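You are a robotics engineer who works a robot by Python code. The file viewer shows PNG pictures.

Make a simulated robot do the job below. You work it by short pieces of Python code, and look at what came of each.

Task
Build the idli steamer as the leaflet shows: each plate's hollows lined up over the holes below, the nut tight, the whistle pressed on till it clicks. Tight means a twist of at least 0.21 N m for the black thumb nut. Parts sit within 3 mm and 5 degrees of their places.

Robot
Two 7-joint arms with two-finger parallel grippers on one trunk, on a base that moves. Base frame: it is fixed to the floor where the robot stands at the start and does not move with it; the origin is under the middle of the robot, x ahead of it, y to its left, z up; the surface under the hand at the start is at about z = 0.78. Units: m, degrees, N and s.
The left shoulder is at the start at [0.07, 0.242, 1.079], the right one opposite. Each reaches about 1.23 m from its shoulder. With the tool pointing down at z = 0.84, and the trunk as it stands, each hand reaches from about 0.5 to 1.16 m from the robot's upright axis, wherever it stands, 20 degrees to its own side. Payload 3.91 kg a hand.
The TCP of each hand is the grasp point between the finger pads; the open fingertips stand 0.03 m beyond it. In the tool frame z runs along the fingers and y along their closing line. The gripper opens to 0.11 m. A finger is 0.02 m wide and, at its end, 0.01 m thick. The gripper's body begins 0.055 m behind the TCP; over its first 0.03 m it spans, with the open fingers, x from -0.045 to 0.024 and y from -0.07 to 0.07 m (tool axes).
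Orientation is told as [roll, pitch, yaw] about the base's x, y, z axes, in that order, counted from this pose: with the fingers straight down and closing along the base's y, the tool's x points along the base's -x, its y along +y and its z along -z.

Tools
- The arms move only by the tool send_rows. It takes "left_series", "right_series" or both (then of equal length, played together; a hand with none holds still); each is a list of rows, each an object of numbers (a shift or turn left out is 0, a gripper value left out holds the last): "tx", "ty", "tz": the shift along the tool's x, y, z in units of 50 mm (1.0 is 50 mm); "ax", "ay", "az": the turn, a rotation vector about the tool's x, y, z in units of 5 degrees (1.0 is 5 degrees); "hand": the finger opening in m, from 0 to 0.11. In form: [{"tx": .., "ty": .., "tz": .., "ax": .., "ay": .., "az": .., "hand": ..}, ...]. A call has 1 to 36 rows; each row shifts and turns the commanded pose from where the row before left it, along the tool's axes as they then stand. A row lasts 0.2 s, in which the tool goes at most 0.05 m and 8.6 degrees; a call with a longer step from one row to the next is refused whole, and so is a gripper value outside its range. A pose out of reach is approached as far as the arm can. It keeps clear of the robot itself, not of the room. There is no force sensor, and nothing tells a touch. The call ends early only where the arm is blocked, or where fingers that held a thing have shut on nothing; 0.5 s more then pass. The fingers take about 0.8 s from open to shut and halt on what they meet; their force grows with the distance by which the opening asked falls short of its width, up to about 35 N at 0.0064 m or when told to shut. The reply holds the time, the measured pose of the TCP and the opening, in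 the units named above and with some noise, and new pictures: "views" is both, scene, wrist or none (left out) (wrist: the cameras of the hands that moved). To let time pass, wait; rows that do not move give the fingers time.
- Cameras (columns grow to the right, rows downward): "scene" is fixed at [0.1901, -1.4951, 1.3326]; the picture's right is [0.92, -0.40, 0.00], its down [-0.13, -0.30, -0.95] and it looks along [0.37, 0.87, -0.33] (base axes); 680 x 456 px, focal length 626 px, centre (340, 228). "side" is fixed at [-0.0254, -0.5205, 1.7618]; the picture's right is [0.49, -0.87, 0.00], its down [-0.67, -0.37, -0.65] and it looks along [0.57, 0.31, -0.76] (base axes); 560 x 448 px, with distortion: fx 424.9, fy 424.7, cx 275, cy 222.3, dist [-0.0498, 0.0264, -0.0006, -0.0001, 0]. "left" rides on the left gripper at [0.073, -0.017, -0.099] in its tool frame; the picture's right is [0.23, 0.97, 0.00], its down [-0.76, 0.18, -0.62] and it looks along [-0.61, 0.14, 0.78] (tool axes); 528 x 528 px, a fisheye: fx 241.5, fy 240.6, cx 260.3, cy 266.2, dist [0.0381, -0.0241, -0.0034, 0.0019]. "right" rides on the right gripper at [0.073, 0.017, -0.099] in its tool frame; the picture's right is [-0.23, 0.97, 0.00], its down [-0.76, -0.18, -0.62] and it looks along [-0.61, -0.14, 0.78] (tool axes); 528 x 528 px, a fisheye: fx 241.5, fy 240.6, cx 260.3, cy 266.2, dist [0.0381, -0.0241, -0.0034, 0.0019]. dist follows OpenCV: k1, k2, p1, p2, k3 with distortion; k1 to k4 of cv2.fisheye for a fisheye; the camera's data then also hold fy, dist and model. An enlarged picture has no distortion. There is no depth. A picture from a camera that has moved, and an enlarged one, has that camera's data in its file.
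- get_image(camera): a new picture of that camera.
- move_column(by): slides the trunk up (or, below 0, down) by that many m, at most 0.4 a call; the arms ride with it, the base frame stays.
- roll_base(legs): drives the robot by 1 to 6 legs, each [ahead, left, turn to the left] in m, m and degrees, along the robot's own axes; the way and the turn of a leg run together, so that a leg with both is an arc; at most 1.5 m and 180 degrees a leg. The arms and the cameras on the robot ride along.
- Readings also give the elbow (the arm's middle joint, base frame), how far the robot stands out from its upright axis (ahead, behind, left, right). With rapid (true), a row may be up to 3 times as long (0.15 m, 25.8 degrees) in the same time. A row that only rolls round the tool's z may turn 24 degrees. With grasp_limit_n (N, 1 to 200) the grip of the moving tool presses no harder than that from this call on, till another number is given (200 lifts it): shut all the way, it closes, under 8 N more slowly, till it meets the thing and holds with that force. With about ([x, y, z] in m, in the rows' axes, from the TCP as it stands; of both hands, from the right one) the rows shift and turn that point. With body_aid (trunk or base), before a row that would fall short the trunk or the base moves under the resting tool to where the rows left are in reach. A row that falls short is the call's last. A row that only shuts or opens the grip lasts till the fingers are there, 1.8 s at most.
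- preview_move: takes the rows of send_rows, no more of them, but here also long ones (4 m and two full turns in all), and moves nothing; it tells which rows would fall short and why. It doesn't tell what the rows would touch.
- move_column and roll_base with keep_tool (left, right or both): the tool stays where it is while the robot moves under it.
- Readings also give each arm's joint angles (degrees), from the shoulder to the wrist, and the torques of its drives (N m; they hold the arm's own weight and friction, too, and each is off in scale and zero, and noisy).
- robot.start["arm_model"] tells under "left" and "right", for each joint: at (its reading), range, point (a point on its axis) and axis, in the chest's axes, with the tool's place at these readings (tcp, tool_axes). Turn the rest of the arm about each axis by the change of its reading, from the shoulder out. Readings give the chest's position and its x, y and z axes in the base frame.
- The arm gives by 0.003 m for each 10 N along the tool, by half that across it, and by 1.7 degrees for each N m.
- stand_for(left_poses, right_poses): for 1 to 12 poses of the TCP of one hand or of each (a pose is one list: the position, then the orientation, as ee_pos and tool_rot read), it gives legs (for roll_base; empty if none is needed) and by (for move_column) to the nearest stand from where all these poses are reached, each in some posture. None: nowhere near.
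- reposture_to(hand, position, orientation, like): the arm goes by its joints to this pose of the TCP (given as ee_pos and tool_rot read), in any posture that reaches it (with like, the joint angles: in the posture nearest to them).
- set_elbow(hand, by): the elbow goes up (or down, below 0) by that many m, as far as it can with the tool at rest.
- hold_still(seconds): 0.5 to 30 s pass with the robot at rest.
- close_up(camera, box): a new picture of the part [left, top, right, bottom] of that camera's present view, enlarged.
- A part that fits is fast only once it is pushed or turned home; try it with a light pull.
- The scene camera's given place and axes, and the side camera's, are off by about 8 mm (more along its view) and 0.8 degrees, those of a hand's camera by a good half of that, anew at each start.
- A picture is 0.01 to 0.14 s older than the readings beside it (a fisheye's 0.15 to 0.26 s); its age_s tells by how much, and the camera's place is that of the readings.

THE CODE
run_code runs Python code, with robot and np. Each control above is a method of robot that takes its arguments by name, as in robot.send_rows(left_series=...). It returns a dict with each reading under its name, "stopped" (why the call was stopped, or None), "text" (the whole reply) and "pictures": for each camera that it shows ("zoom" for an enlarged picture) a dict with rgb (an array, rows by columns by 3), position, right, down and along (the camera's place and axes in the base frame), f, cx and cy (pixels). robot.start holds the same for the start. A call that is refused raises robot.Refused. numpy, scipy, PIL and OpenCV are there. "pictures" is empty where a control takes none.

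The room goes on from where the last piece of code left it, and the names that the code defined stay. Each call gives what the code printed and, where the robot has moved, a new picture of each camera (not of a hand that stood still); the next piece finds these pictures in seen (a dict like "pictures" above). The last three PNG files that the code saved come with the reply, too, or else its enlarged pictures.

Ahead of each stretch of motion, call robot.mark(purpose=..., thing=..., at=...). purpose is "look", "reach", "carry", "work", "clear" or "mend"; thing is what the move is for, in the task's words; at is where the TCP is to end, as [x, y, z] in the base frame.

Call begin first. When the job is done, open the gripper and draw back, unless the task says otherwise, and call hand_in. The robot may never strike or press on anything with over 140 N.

Request:
begin()

```text
The code runs in /workdir/runs/start0.
t: 0.0
left_ee_pos: [0.6287, 0.1187, 1.1745]
left_tool_rot: [0.1, 0.1, 0.0]
left_opening: 0.1099
left_joint angles: [96.7, 38.7, -63.7, 113.4, -72.1, 115.2, -100.1]
left_joint torques: [27.55, -9.54, 18.51, -1.84, 0.1, 0.21, 0.05]
left_elbow: [0.5089, 0.5564, 1.1481]
right_ee_pos: [0.6364, -0.4887, 1.1305]
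right_tool_rot: [0.1, 0.0, 0.0]
right_opening: 0.1099
right_joint angles: [-13.4, 121.5, 21.4, 110.3, 120.3, -84.2, 28.5]
right_joint torques: [24.15, 30.92, 14.92, -6.69, -0.57, 0.03, 0.08]
right_elbow: [0.1732, -0.6977, 1.3601]
trunk travel left (down, up): [-0.524, 0.416]
robot x, y, heading: [-0.0042, -0.0038, 0.0]
stands out: [0.692, 0.27, 0.645, 0.798]
chest position: [0.0086, -0.0028, 1.0785]
chest axes: [[1.0, 0.0, -0.008], [0.0, 1.0, 0.0019], [0.008, -0.0019, 1.0]]
at 0 s; pictures: scene, right, left, side
```

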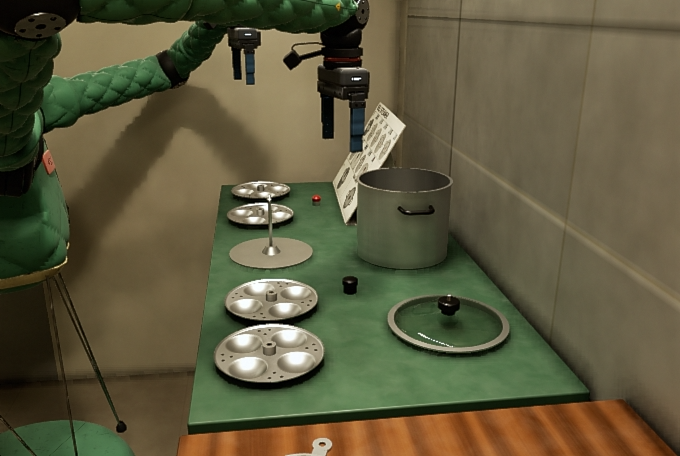

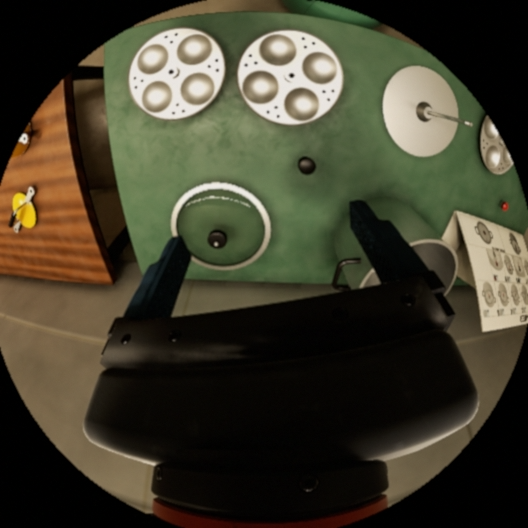

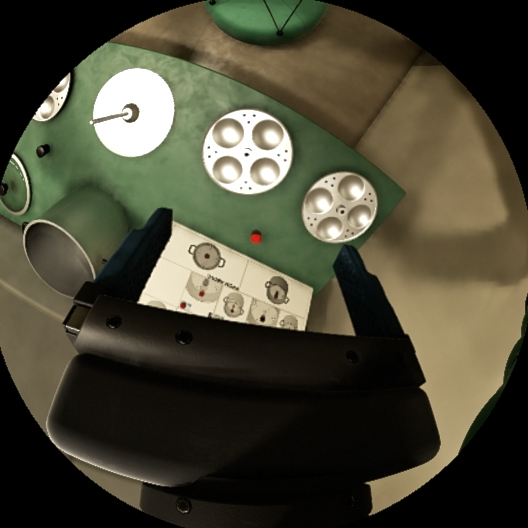

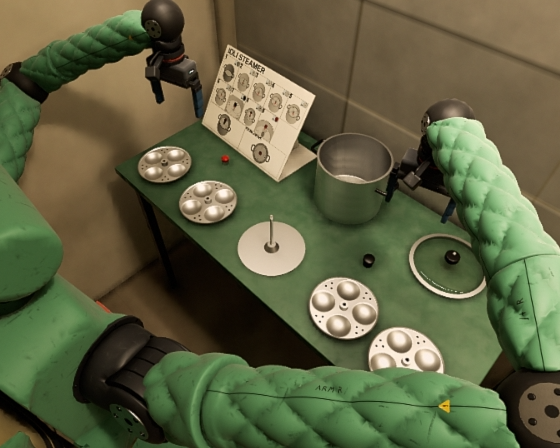

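```python
r=robot.close_up(camera="side", box=[195,35,325,185])
print(r['text'])
print({k:(v if k!='rgb' else v.shape) for k,v in r['pictures']['zoom'].items()})
print(robot.start.keys())
print(robot.start['arm_model'])
for c,p in robot.start['pictures'].items(): print(c,{k:(v if k!='rgb' else v.shape) for k,v in p.items()})
```

```text
2.93 times; it has an f, cx and cy of its own
{'position': array([-0.0254, -0.5205,  1.7618]), 'right': array([ 0.4859, -0.874 ,  0.    ]), 'down': array([-0.6657, -0.3701, -0.648 ]), 'along': array([ 0.5664,  0.3149, -0.7616]), 'f': 1247.0, 'cx': 324.4, 'cy': 555.0, 'age_s': 0.09, 'rgb': (445, 560, 3)}
dict_keys(['stopped', 'text', 't', 'left_ee_pos', 'left_tool_rot', 'left_opening', 'left_joint angles', 'left_joint torques', 'left_elbow', 'right_ee_pos', 'right_tool_rot', 'right_opening', 'right_joint angles', 'right_joint torques', 'right_elbow', 'trunk travel left (down, up)', 'robot x, y, heading', 'stands out', 'chest position', 'chest axes', 'pictures', 'arm_model'])
{'left': {'at': [96.69, 38.73, -63.74, 113.43, -72.12, 115.18, -100.06], 'range': [[-66.0, 170.0], [-23.0, 147.0], [-147.0, 147.0], [2.0, 144.0], [-164.0, 164.0], [-115.0, 115.0], [-172.0, 172.0]], 'point': [[0.0614, 0.158, 0.0009], [0.0614, 0.2446, 0.0008], [0.187, 0.3461, 0.0163], [0.4986, 0.5571, 0.0715], [0.5567, 0.4259, 0.151], [0.6085, 0.1239, 0.297], [0.6093, 0.1237, 0.242]], 'axis': [[0.0, -1.0, 0.0019], [-0.1244, 0.0019, 0.9922], [-0.7741, -0.6258, -0.0958], [0.3862, -0.3469, -0.8547], [-0.1524, 0.8898, -0.43], [0.9844, 0.1756, 0.0143], [-0.015, 0.0026, 0.9999]], 'slides': [False, False, False, False, False, False, False], 'tcp': [0.6113, 0.1234, 0.107], 'tool_axes': [[-0.9999, -0.0009, -0.015], [-0.0008, 1.0, -0.0026], [0.015, -0.0026, -0.9999]]}, 'right': {'at':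 [-13.45, 121.49, 21.38, 110.3, 120.31, -84.16, 28.46], 'range': [[-66.0, 170.0], [-23.0, 147.0], [-147.0, 147.0], [2.0, 144.0], [-164.0, 164.0], [-115.0, 115.0], [-172.0, 172.0]], 'point': [[0.0614, -0.1538, 0.0015], [0.0614, -0.2404, 0.0017], [0.0804, -0.3786, 0.0845], [0.1611, -0.694, 0.2813], [0.3177, -0.6454, 0.2859], [0.615, -0.4844, 0.2555], [0.6159, -0.4846, 0.2005]], 'axis': [[0.0, -1.0, 0.0019], [-0.9744, 0.0005, 0.2248], [0.1174, -0.8518, 0.5106], [-0.1767, 0.488, 0.8548], [0.8758, 0.4742, -0.0897], [0.4769, -0.8789, 0.01], [0.0154, -0.003, -0.9999]], 'slides': [False, False, False, False, False, False, False], 'tcp': [0.6179, -0.485, 0.0655], 'tool_axes': [[-0.9999, -0.0006, -0.0154], [-0.0005, 1.0, -0.003], [0.0154, -0.003, -0.9999]]}}
scene {'position': array([ 0.1901, -1.4951,  1.3326]), 'right': array([ 0.9184, -0.3957,  0.    ]), 'down': array([-0.1291, -0.2995, -0.9453]), 'along': array([ 0.3741,  0.8681, -0.3262]), 'f': 626.4, 'cx': 340.0, 'cy': 228.0, 'age_s': 0.087, 'rgb': (456, 680, 3)}
right {'position': array([ 0.5648, -0.4721,  1.2294]), 'right': array([2.261e-01, 9.741e-01, 8.000e-04]), 'down': array([ 0.7625, -0.1774,  0.6222]), 'along': array([ 0.6062, -0.1401, -0.7828]), 'f': 241.5, 'cx': 260.3, 'cy': 266.2, 'fy': 240.6, 'dist': array([ 0.0381, -0.0241, -0.0034,  0.0019]), 'model': 'fisheye', 'age_s': 0.193, 'rgb': (528, 528, 3)}
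left {'position': array([0.556 , 0.1013, 1.2732]), 'right': array([-0.2292,  0.9733,  0.0021]), 'down': array([0.7604, 0.1777, 0.6247]), 'along': array([ 0.6077,  0.1448, -0.7809]), 'f': 241.5, 'cx': 260.3, 'cy': 266.2, 'fy': 240.6, 'dist': array([ 0.0381, -0.0241, -0.0034,  0.0019]), 'model': 'fisheye', 'age_s': 0.199, 'rgb': (528, 528, 3)}
side {'position': array([-0.0254, -0.5205,  1.7618]), 'right': array([ 0.4859, -0.874 ,  0.    ]), 'down': array([-0.6657, -0.3701, -0.648 ]), 'along': array([ 0.5664,  0.3149, -0.7616]), 'f': 424.9, 'cx': 275.0, 'cy': 222.3, 'fy': 424.7, 'dist': array([-0.0498,  0.0264, -0.0006, -0.0001,  0.    ]), 'model': 'radial', 'age_s': 0.09, 'rgb': (448, 560, 3)}
at 0 s; pictures: 002_zoom.png
```

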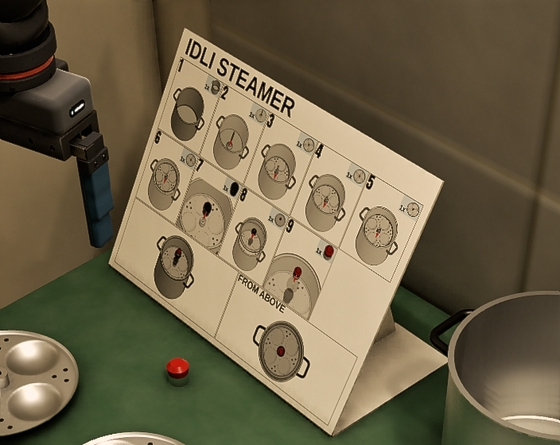

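```python
from PIL import Image
import cv2
def zoom(cam,box,name=None,scale=1):
    r=robot.close_up(camera=cam, box=[int(b) for b in box])
    p=r['pictures']['zoom']
    if name:
        im=Image.fromarray(p['rgb'])
        if scale!=1: im=im.resize((int(im.width*scale),int(im.height*scale)),Image.LANCZOS)
        im.save(name)
    return p
a=zoom('side',[210,50,270,105],'a.png',2)
b=zoom('side',[255,70,315,130],'b.png',2)
c=zoom('side',[208,85,283,150],'c.png',2)
print(a['f'],b['f'],c['f'])
```

```text
3379.2 3118.2 2879.9
at 0 s; pictures: a.png, b.png, c.png
```

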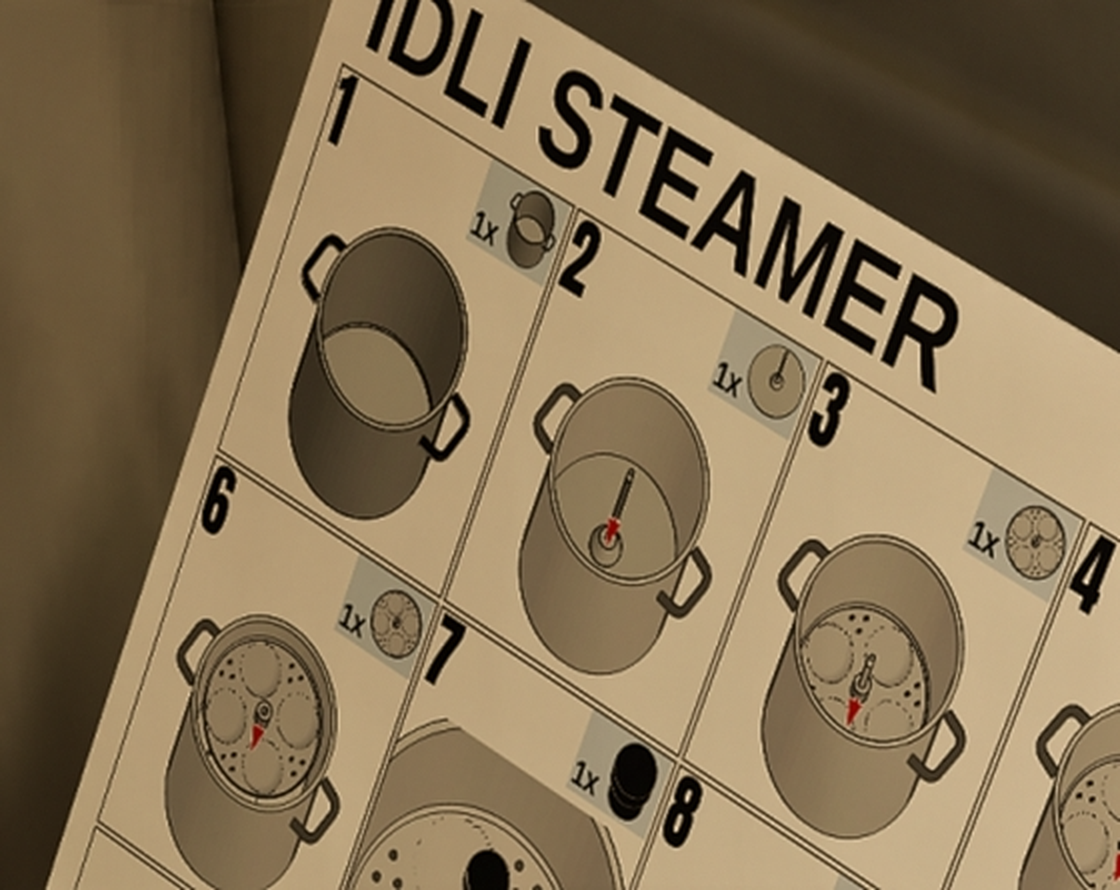

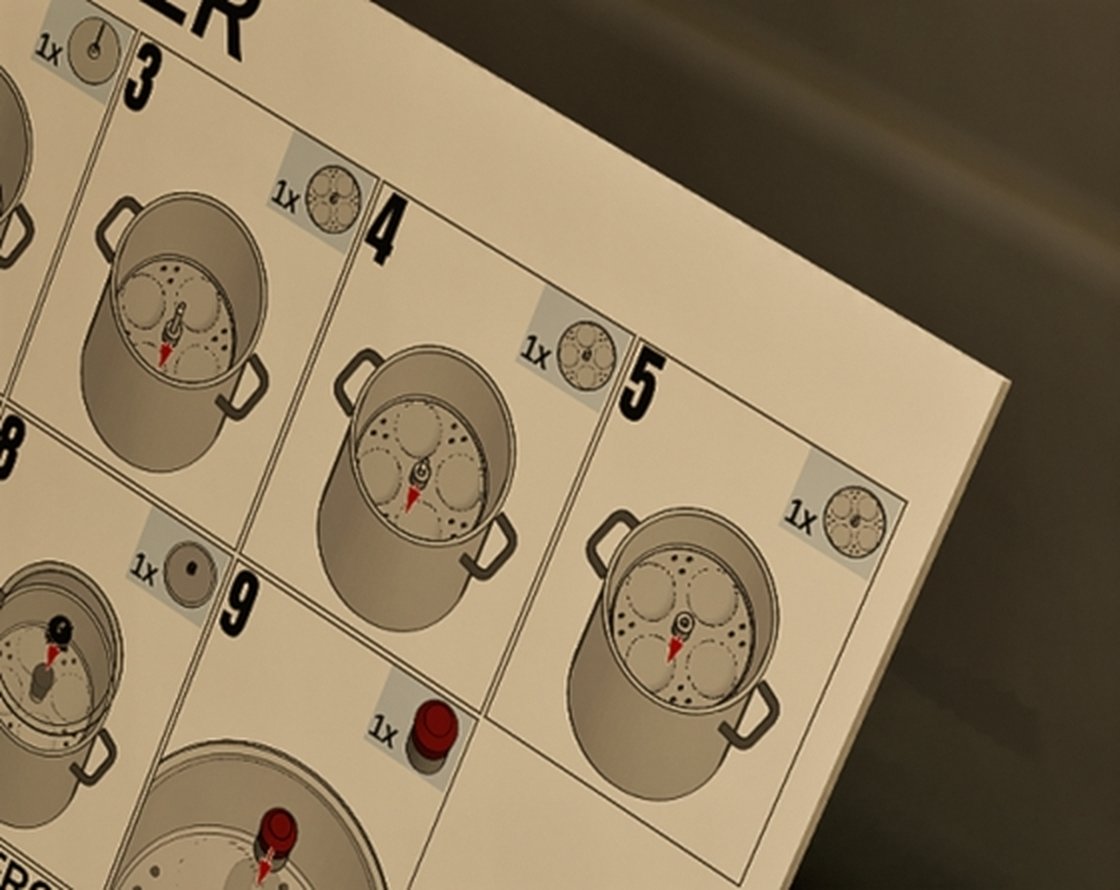

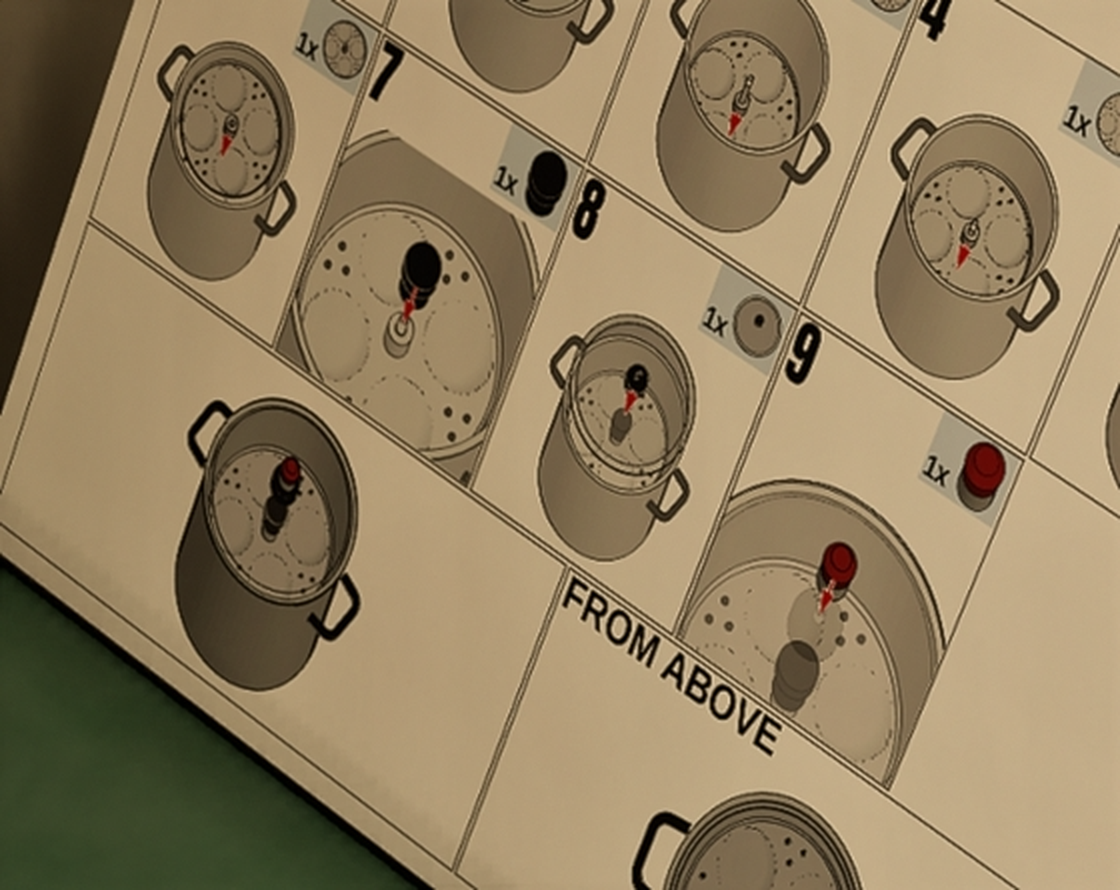

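```python
a=zoom('side',[235,130,290,175],'a.png',2)
b=zoom('left',[150,220,310,335],'b.png',2)
c=zoom('side',[205,100,250,145],'c.png',2)
```

```text
at 0 s; pictures: a.png, b.png, c.png
```

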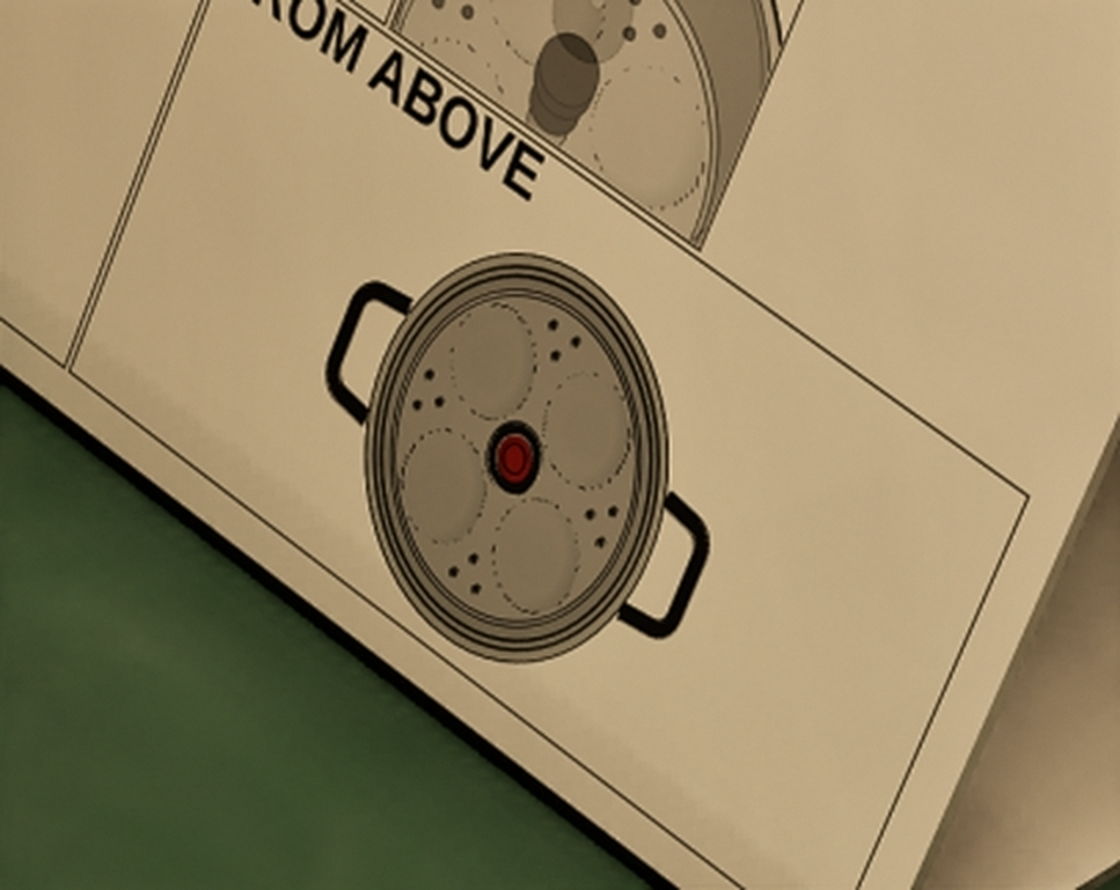

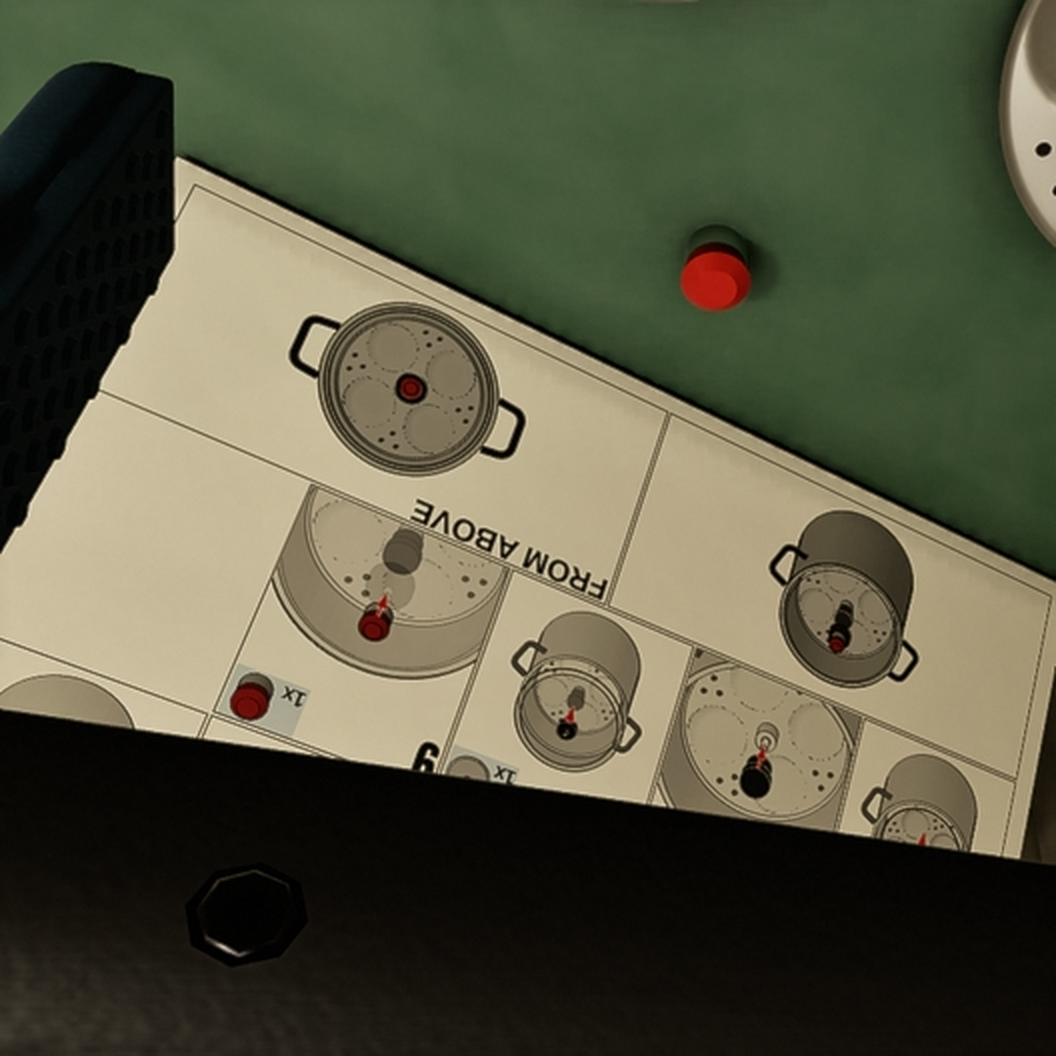

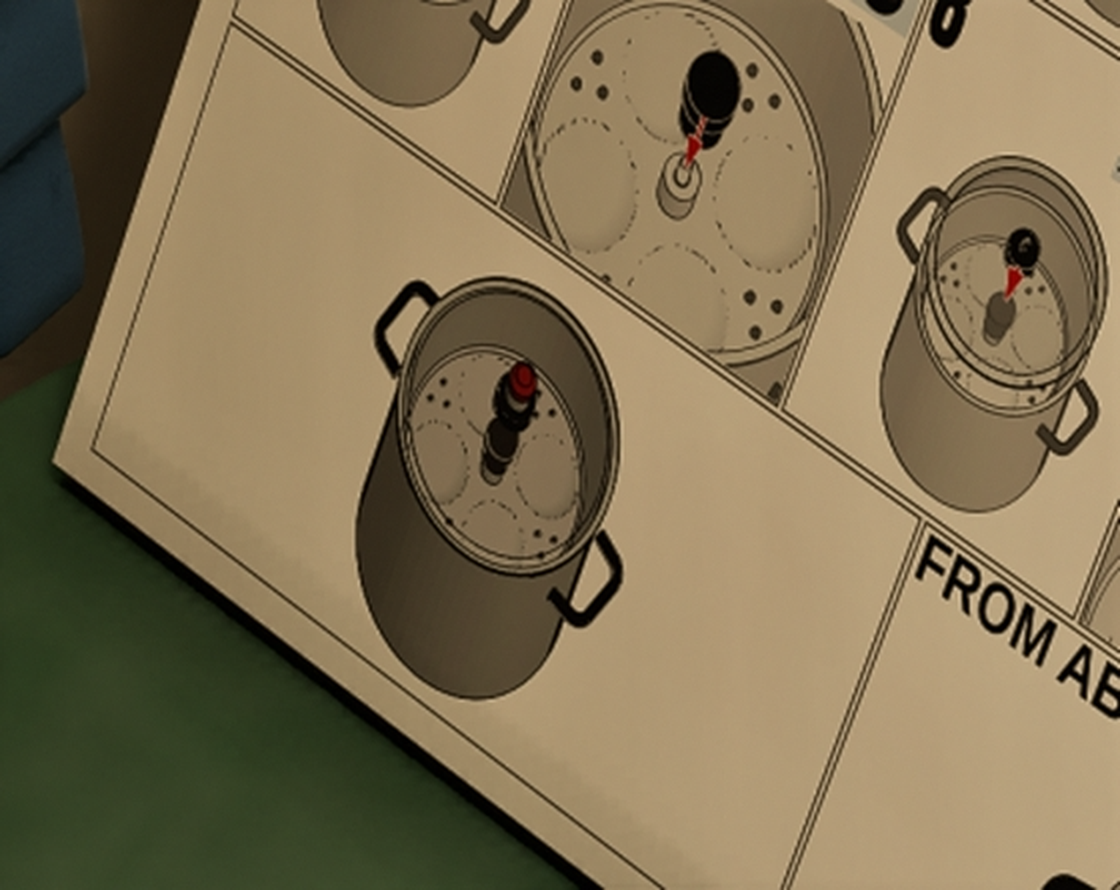

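```python
Z={}
Z['sc_stand']=zoom('scene',[220,180,330,275],'a.png',1.6)
Z['sc_pl']=zoom('scene',[205,270,345,390],'b.png',1.6)
Z['sc_lid']=zoom('scene',[380,275,520,365],'c.png',1.6)
```

```text
at 0 s; pictures: a.png, b.png, c.png
```

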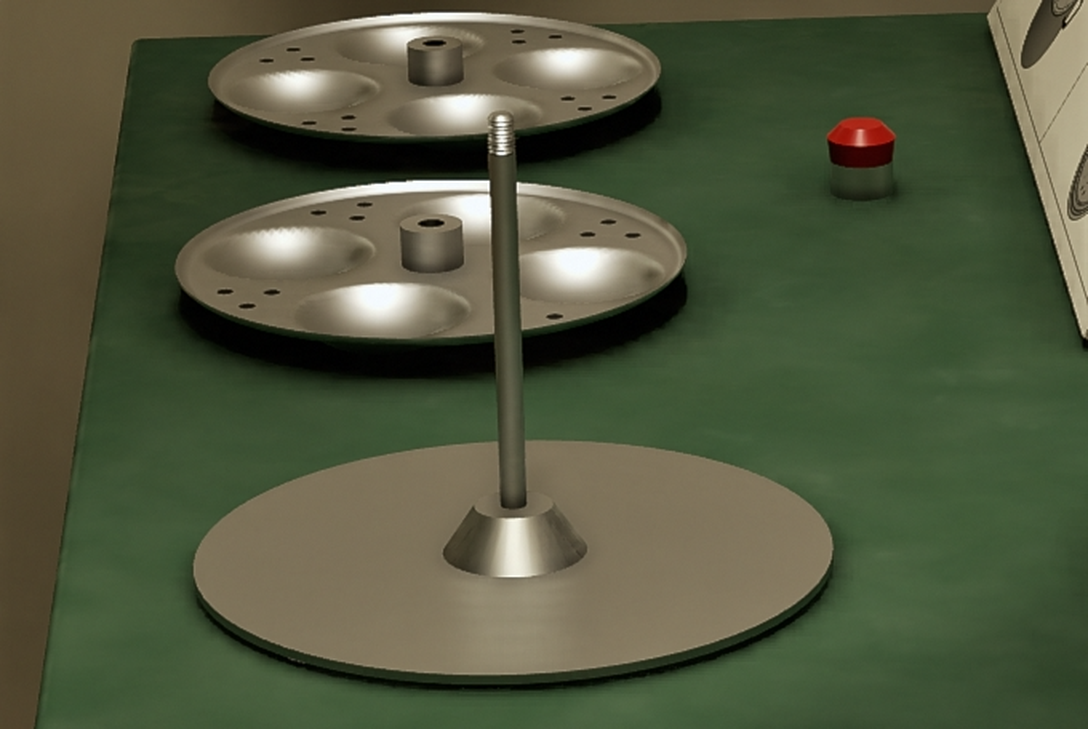

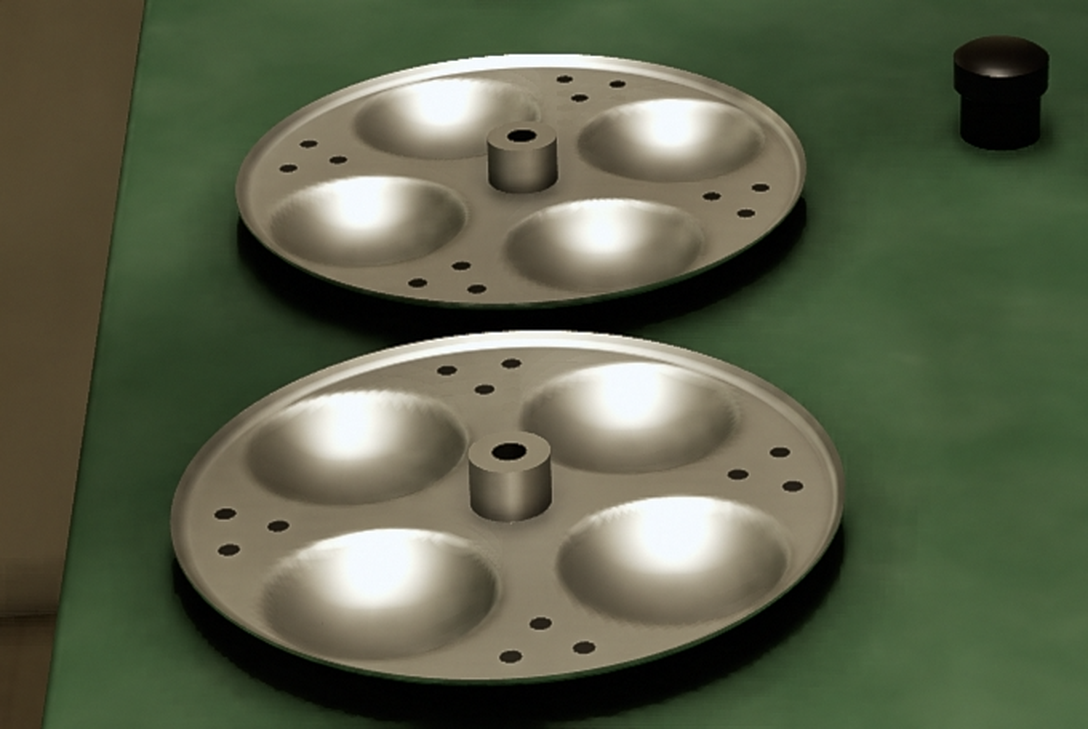

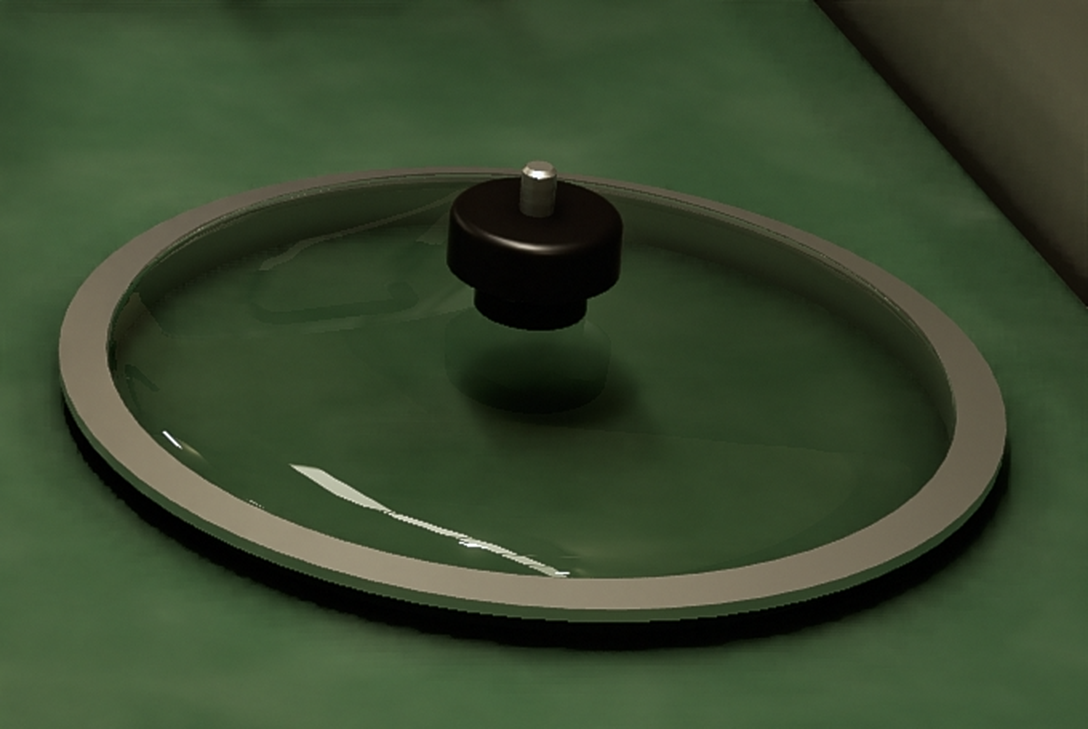

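```python
Z['sc_pot']=zoom('scene',[335,160,475,275],'a.png',1.6)
Z['si_pot']=zoom('side',[300,125,410,230],'b.png',2)
Z['si_stand']=zoom('side',[230,205,315,285],'c.png',2)
```

```text
at 0 s; pictures: a.png, b.png, c.png
```

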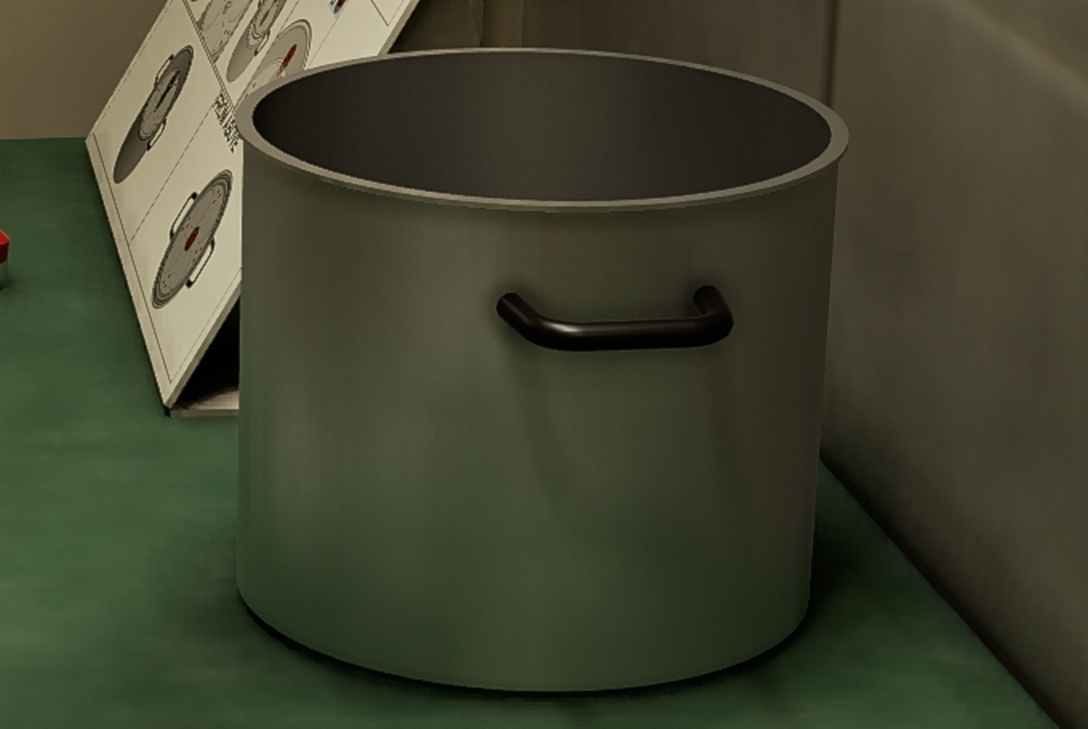

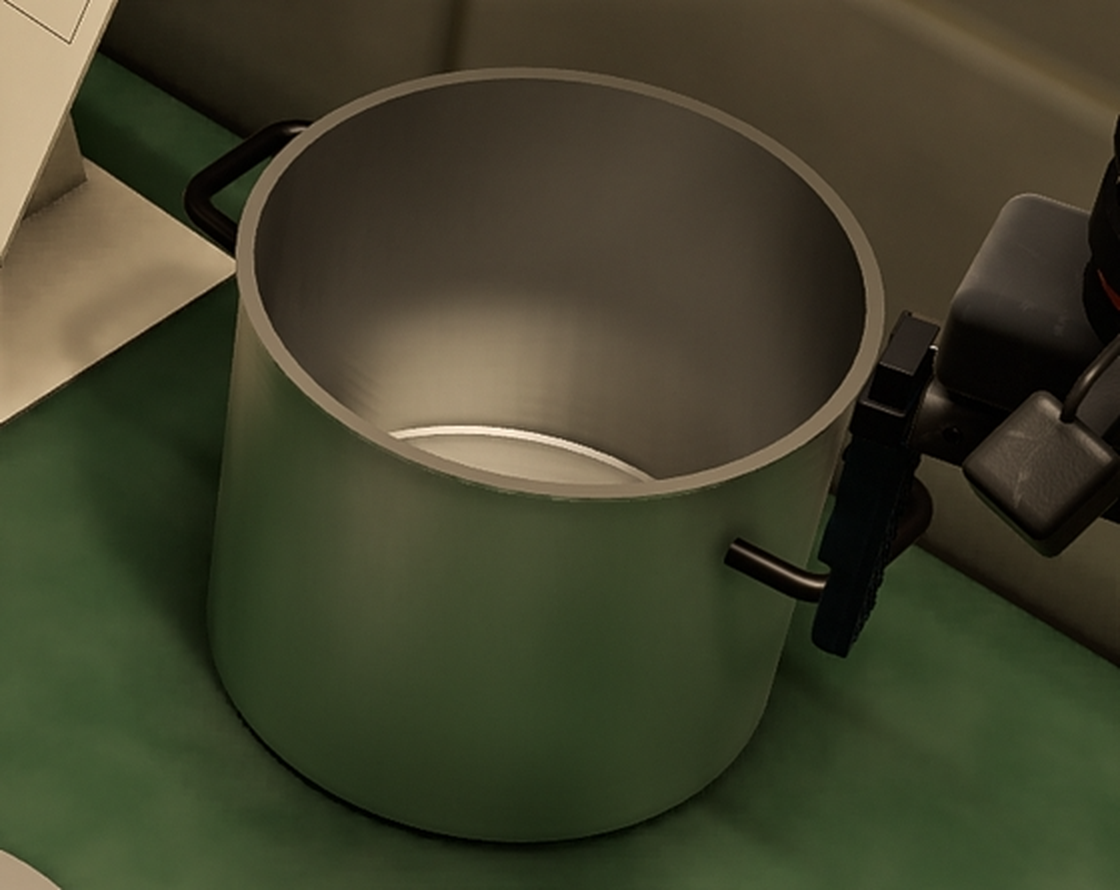

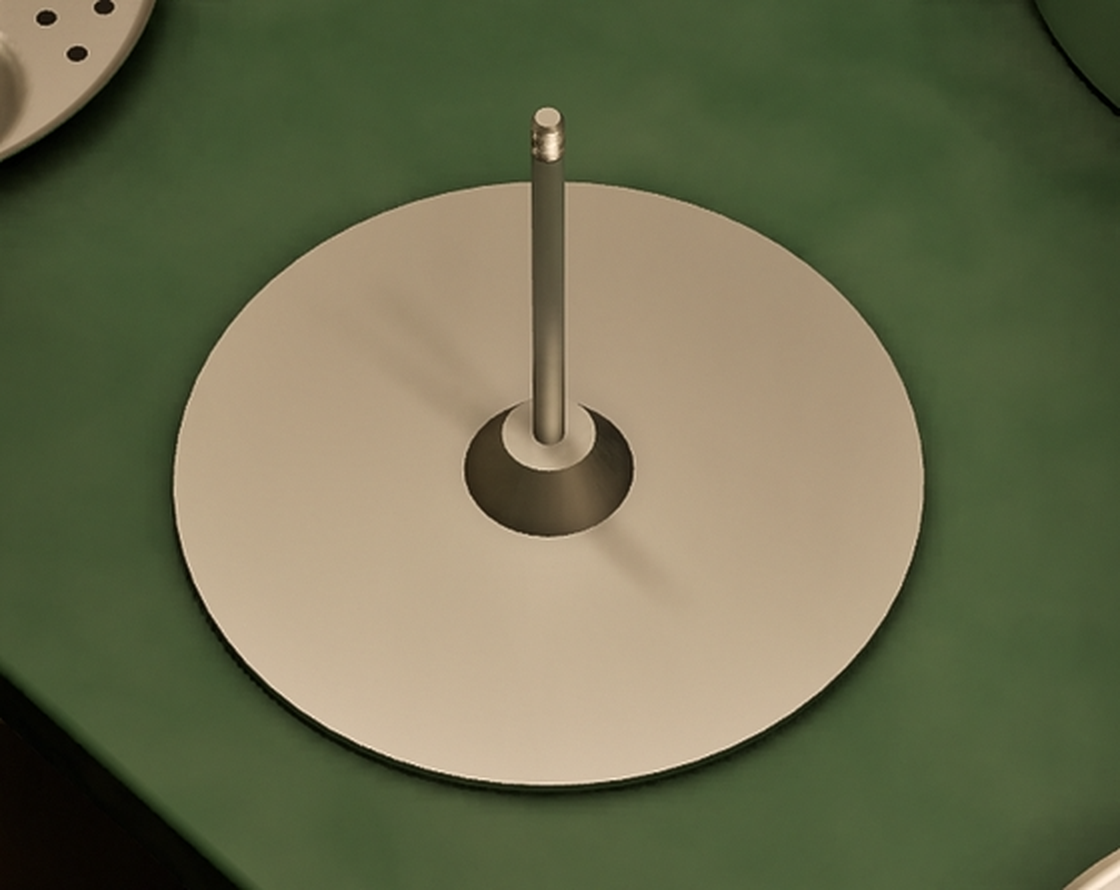

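```python
Z['r_stand']=zoom('right',[375,55,485,165],'a.png',2)
Z['l_stand']=zoom('left',[80,60,185,165],'b.png',2)
Z['l_pot']=zoom('left',[10,175,140,305],'c.png',2)
for k in ['r_stand','l_stand','l_pot']: print({kk:(v if kk!='rgb' else v.shape) for kk,v in Z[k].items()})
```

```text
{'position': array([ 0.5648, -0.4721,  1.2294]), 'right': array([2.261e-01, 9.741e-01, 8.000e-04]), 'down': array([ 0.7625, -0.1774,  0.6222]), 'along': array([ 0.6062, -0.1401, -0.7828]), 'f': 317.4, 'cx': -152.8, 'cy': 680.5, 'age_s': 0.193, 'rgb': (528, 528, 3)}
{'position': array([0.556 , 0.1013, 1.2732]), 'right': array([-0.2292,  0.9733,  0.0021]), 'down': array([0.7604, 0.1777, 0.6247]), 'along': array([ 0.6077,  0.1448, -0.7809]), 'f': 292.6, 'cx': 627.4, 'cy': 627.4, 'age_s': 0.199, 'rgb': (528, 528, 3)}
{'position': array([0.556 , 0.1013, 1.2732]), 'right': array([-0.2292,  0.9733,  0.0021]), 'down': array([0.7604, 0.1777, 0.6247]), 'along': array([ 0.6077,  0.1448, -0.7809]), 'f': 413.9, 'cx': 751.7, 'cy': 347.4, 'age_s': 0.199, 'rgb': (528, 528, 3)}
at 0 s; pictures: a.png, b.png, c.png
```

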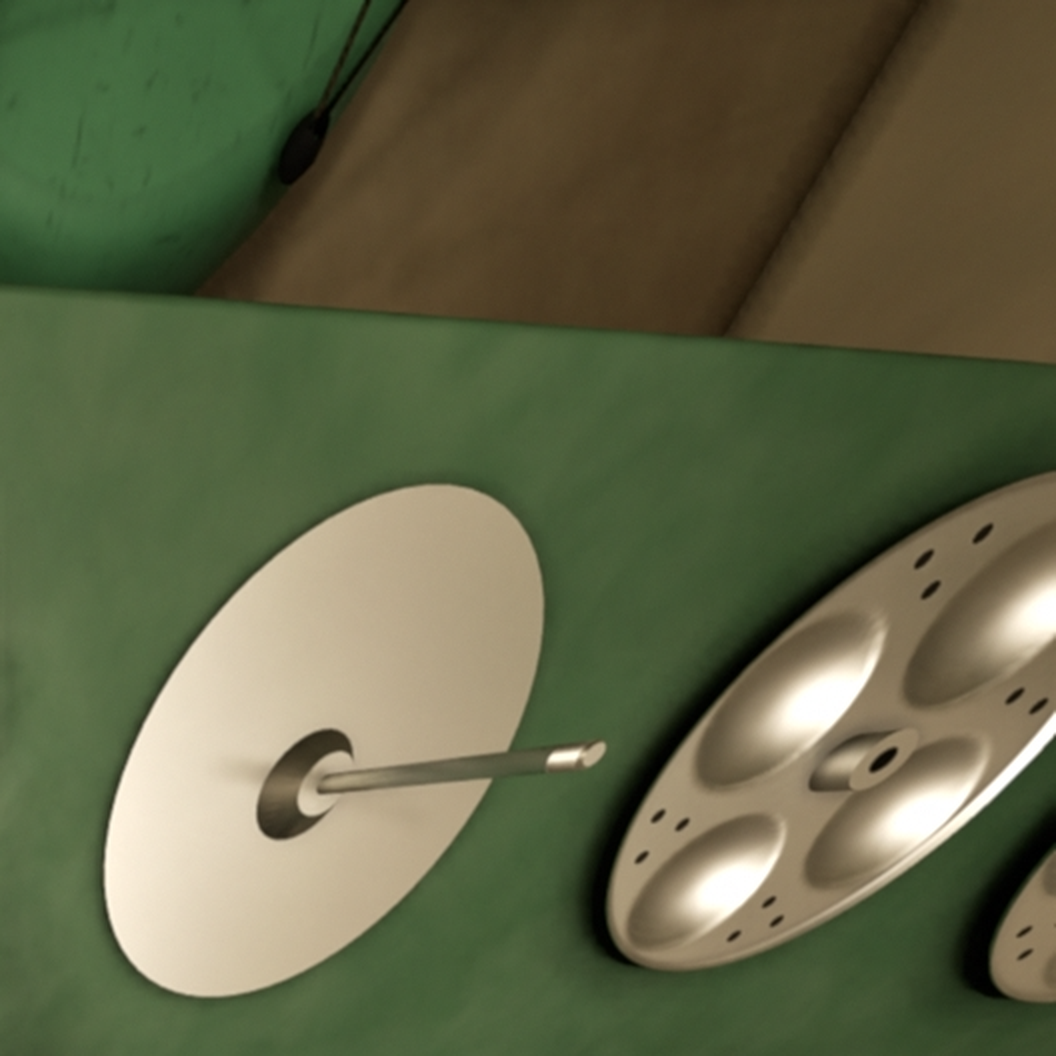

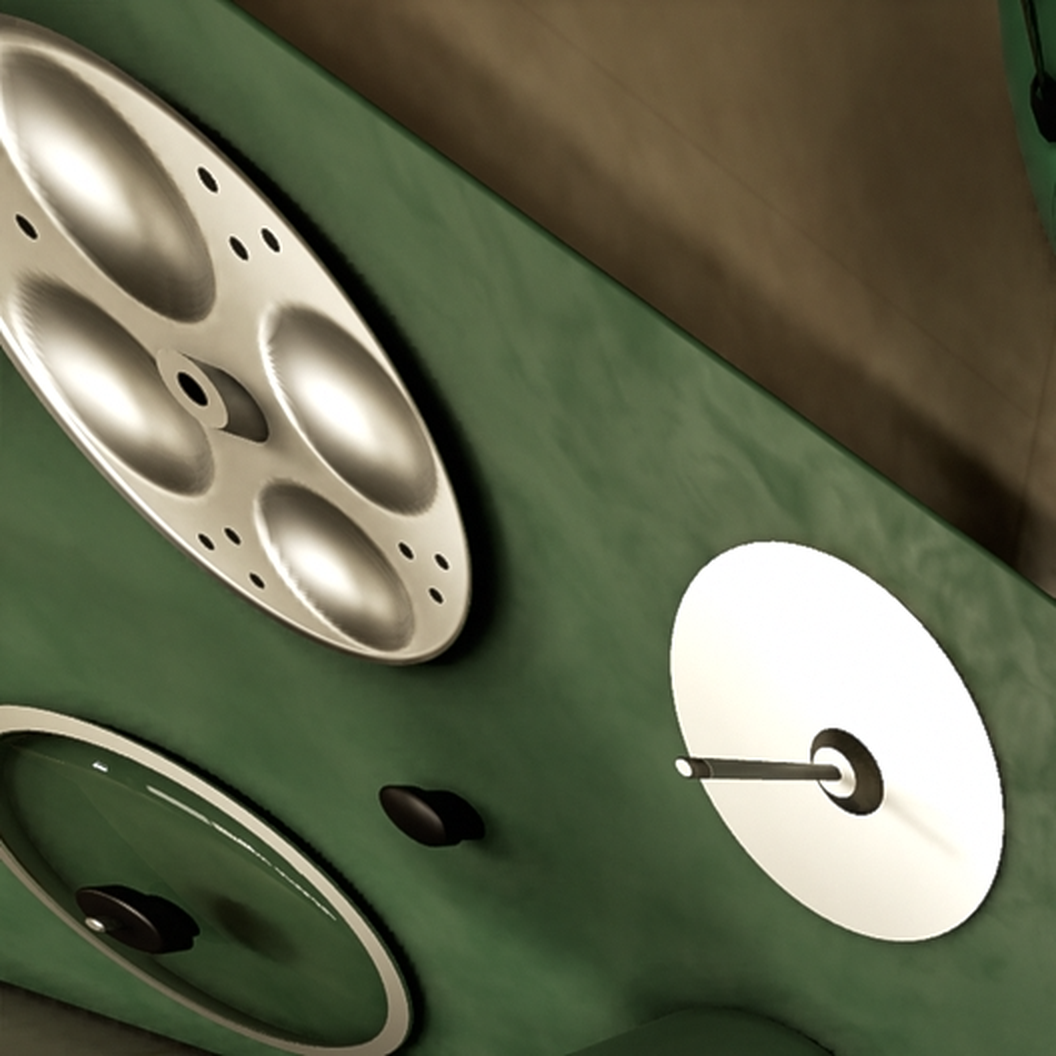

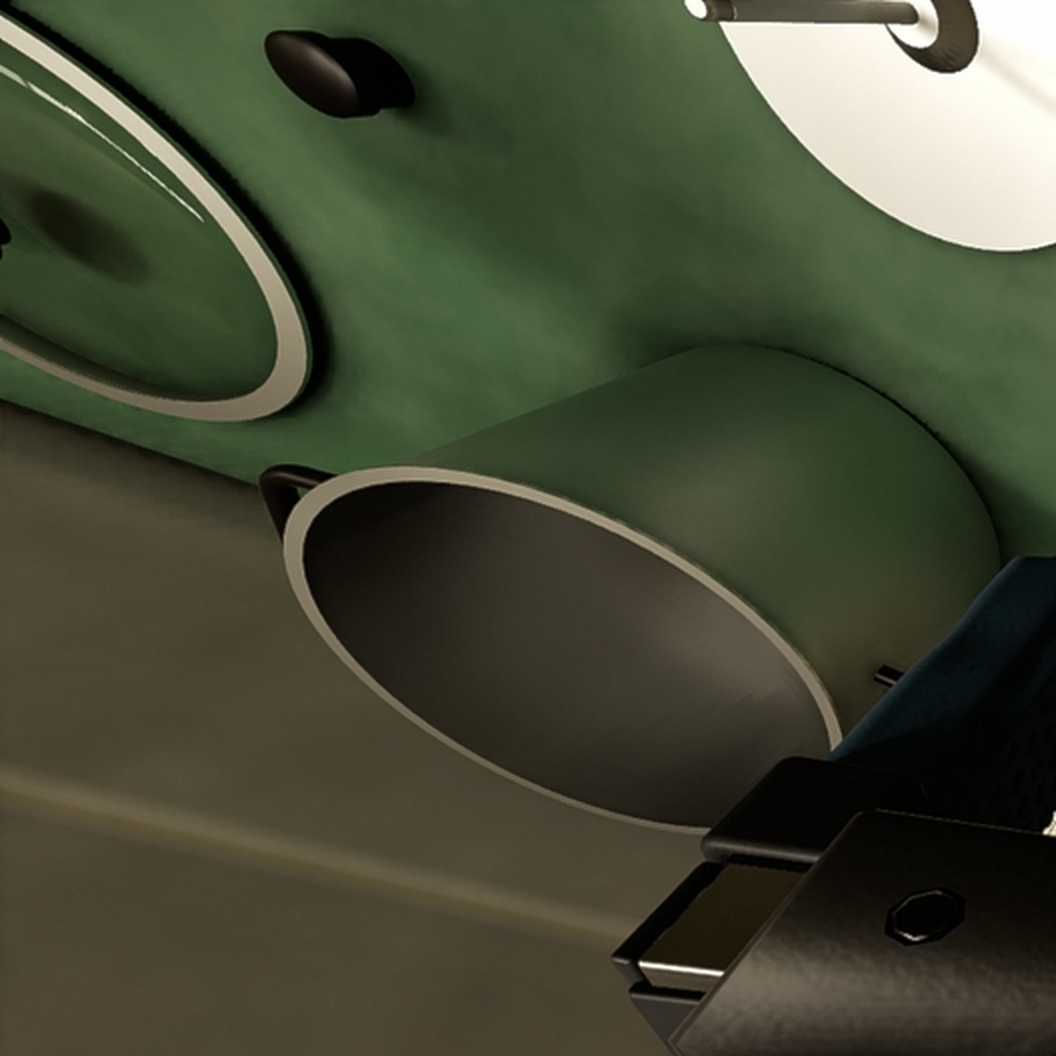

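```python
from scipy.spatial.transform import Rotation as Rot
from scipy.optimize import least_squares
np.set_printoptions(precision=4,suppress=True,linewidth=160)
def camR(p):
    R=np.array([p['right'],p['down'],p['along']]).T
    u,s,vt=np.linalg.svd(R); return u@vt
def Kof(p): return np.array([[p['f'],0,p['cx']],[0,p.get('fy',p['f']),p['cy']],[0,0,1.]])
def ray_c(p,uv):
    uv=np.array(uv,float).reshape(-1,1,2)
    m=p.get('model')
    if m=='fisheye': xy=cv2.fisheye.undistortPoints(uv,Kof(p),np.array(p['dist']))
    elif m=='radial': xy=cv2.undistortPoints(uv,Kof(p),np.array(p['dist']))
    else: xy=(uv-[p['cx'],p['cy']])/p['f']
    xy=xy.reshape(-1,2); d=np.c_[xy,np.ones(len(xy))]
    return d/np.linalg.norm(d,axis=1,keepdims=True)
def ray(p,uv): return ray_c(p,uv)@camR(p).T
def proj_c(p,Xc):
    Xc=np.array(Xc,float).reshape(-1,3)
    m=p.get('model')
    if m=='fisheye':
        r=np.hypot(Xc[:,0],Xc[:,1]); th=np.arctan2(r,Xc[:,2]); k=p['dist']
        td=th*(1+k[0]*th**2+k[1]*th**4+k[2]*th**6+k[3]*th**8)
        xy=Xc[:,:2]*(td/np.maximum(r,1e-12))[:,None]
    elif m=='radial':
        return cv2.projectPoints(Xc,np.zeros(3),np.zeros(3),Kof(p),np.array(p['dist']))[0].reshape(-1,2)
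    else: xy=Xc[:,:2]/Xc[:,2:]
    return xy*[p['f'],p.get('fy',p['f'])]+[p['cx'],p['cy']]
def proj(p,X): return proj_c(p,(np.array(X,float).reshape(-1,3)-p['position'])@camR(p))
def onz(p,uv,z):
    d=ray(p,uv); t=(z-p['position'][2])/d[:,2]; return p['position']+d*t[:,None]
def tri(obs):
    A=np.zeros((3,3));b=np.zeros(3);L=[]
    for p,uv in obs:
        d=ray(p,uv)[0];M=np.eye(3)-np.outer(d,d);A+=M;b+=M@p['position'];L.append((M,p['position']))
    X=np.linalg.solve(A,b); return X,[round(float(np.linalg.norm(M@(X-o)))*1000,1) for M,o in L]
S=robot.start['pictures']
print('rodtop',tri([(Z['sc_stand'],np.array([501,115])/1.6),(Z['si_stand'],np.array([547,117])/2),(Z['r_stand'],np.array([595,753])/2),(Z['l_stand'],np.array([683,768])/2)]))
print('rodbase',tri([(Z['sc_stand'],np.array([513,504])/1.6),(Z['si_stand'],np.array([549,433])/2),(Z['r_stand'],np.array([327,784])/2),(Z['l_stand'],np.array([833,772])/2)]))
print('A',tri([(S['scene'],[269,344]),(S['right'],[172,73]),(S['side'],[407,353])]))
print('B',tri([(S['scene'],[272,291]),(S['right'],[292,76]),(S['side'],[344,304])]))
print('C',tri([(S['scene'],[261,207]),(S['left'],[247,152]),(S['side'],[208,198])]))
print('D',tri([(S['scene'],[261,185]),(S['left'],[343,210]),(S['side'],[164,161])]))
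print('nut',tri([(S['scene'],[350,278]),(S['right'],[307,165]),(S['side'],[369,257])]))
print('wh',tri([(S['scene'],[316,196]),(S['left'],[256,239]),(S['side'],[225,157])]))
print('lid',tri([(S['scene'],[449,296]),(S['right'],[217,240]),(S['side'],[454,253])]))
print('pot',tri([(S['scene'],[405,180]),(S['side'],[355,157])]))
```

```text
rodtop (array([ 0.6044, -0.1547,  0.9286]), [13.8, 5.2, 7.5, 5.3])
rodbase (array([ 0.6042, -0.1544,  0.8061]), [14.0, 5.6, 6.6, 4.8])
A (array([ 0.4656, -0.5936,  0.8104]), [17.3, 5.1, 13.1])
B (array([ 0.523 , -0.4117,  0.8142]), [11.0, 7.6, 3.8])
C (array([0.6486, 0.096 , 0.828 ]), [8.0, 4.3, 8.3])
D (array([0.7126, 0.3124, 0.8326]), [8.5, 3.1, 6.5])
nut (array([ 0.6835, -0.4165,  0.8192]), [7.2, 1.5, 6.3])
wh (array([0.8317, 0.1546, 0.825 ]), [7.6, 3.2, 8.2])
lid (array([ 0.79  , -0.6121,  0.8405]), [2.1, 5.8, 7.6])
pot (array([ 0.8812, -0.273 ,  0.9696]), [2.7, 2.7])
at 0 s; pictures: none, as the robot has not moved
```

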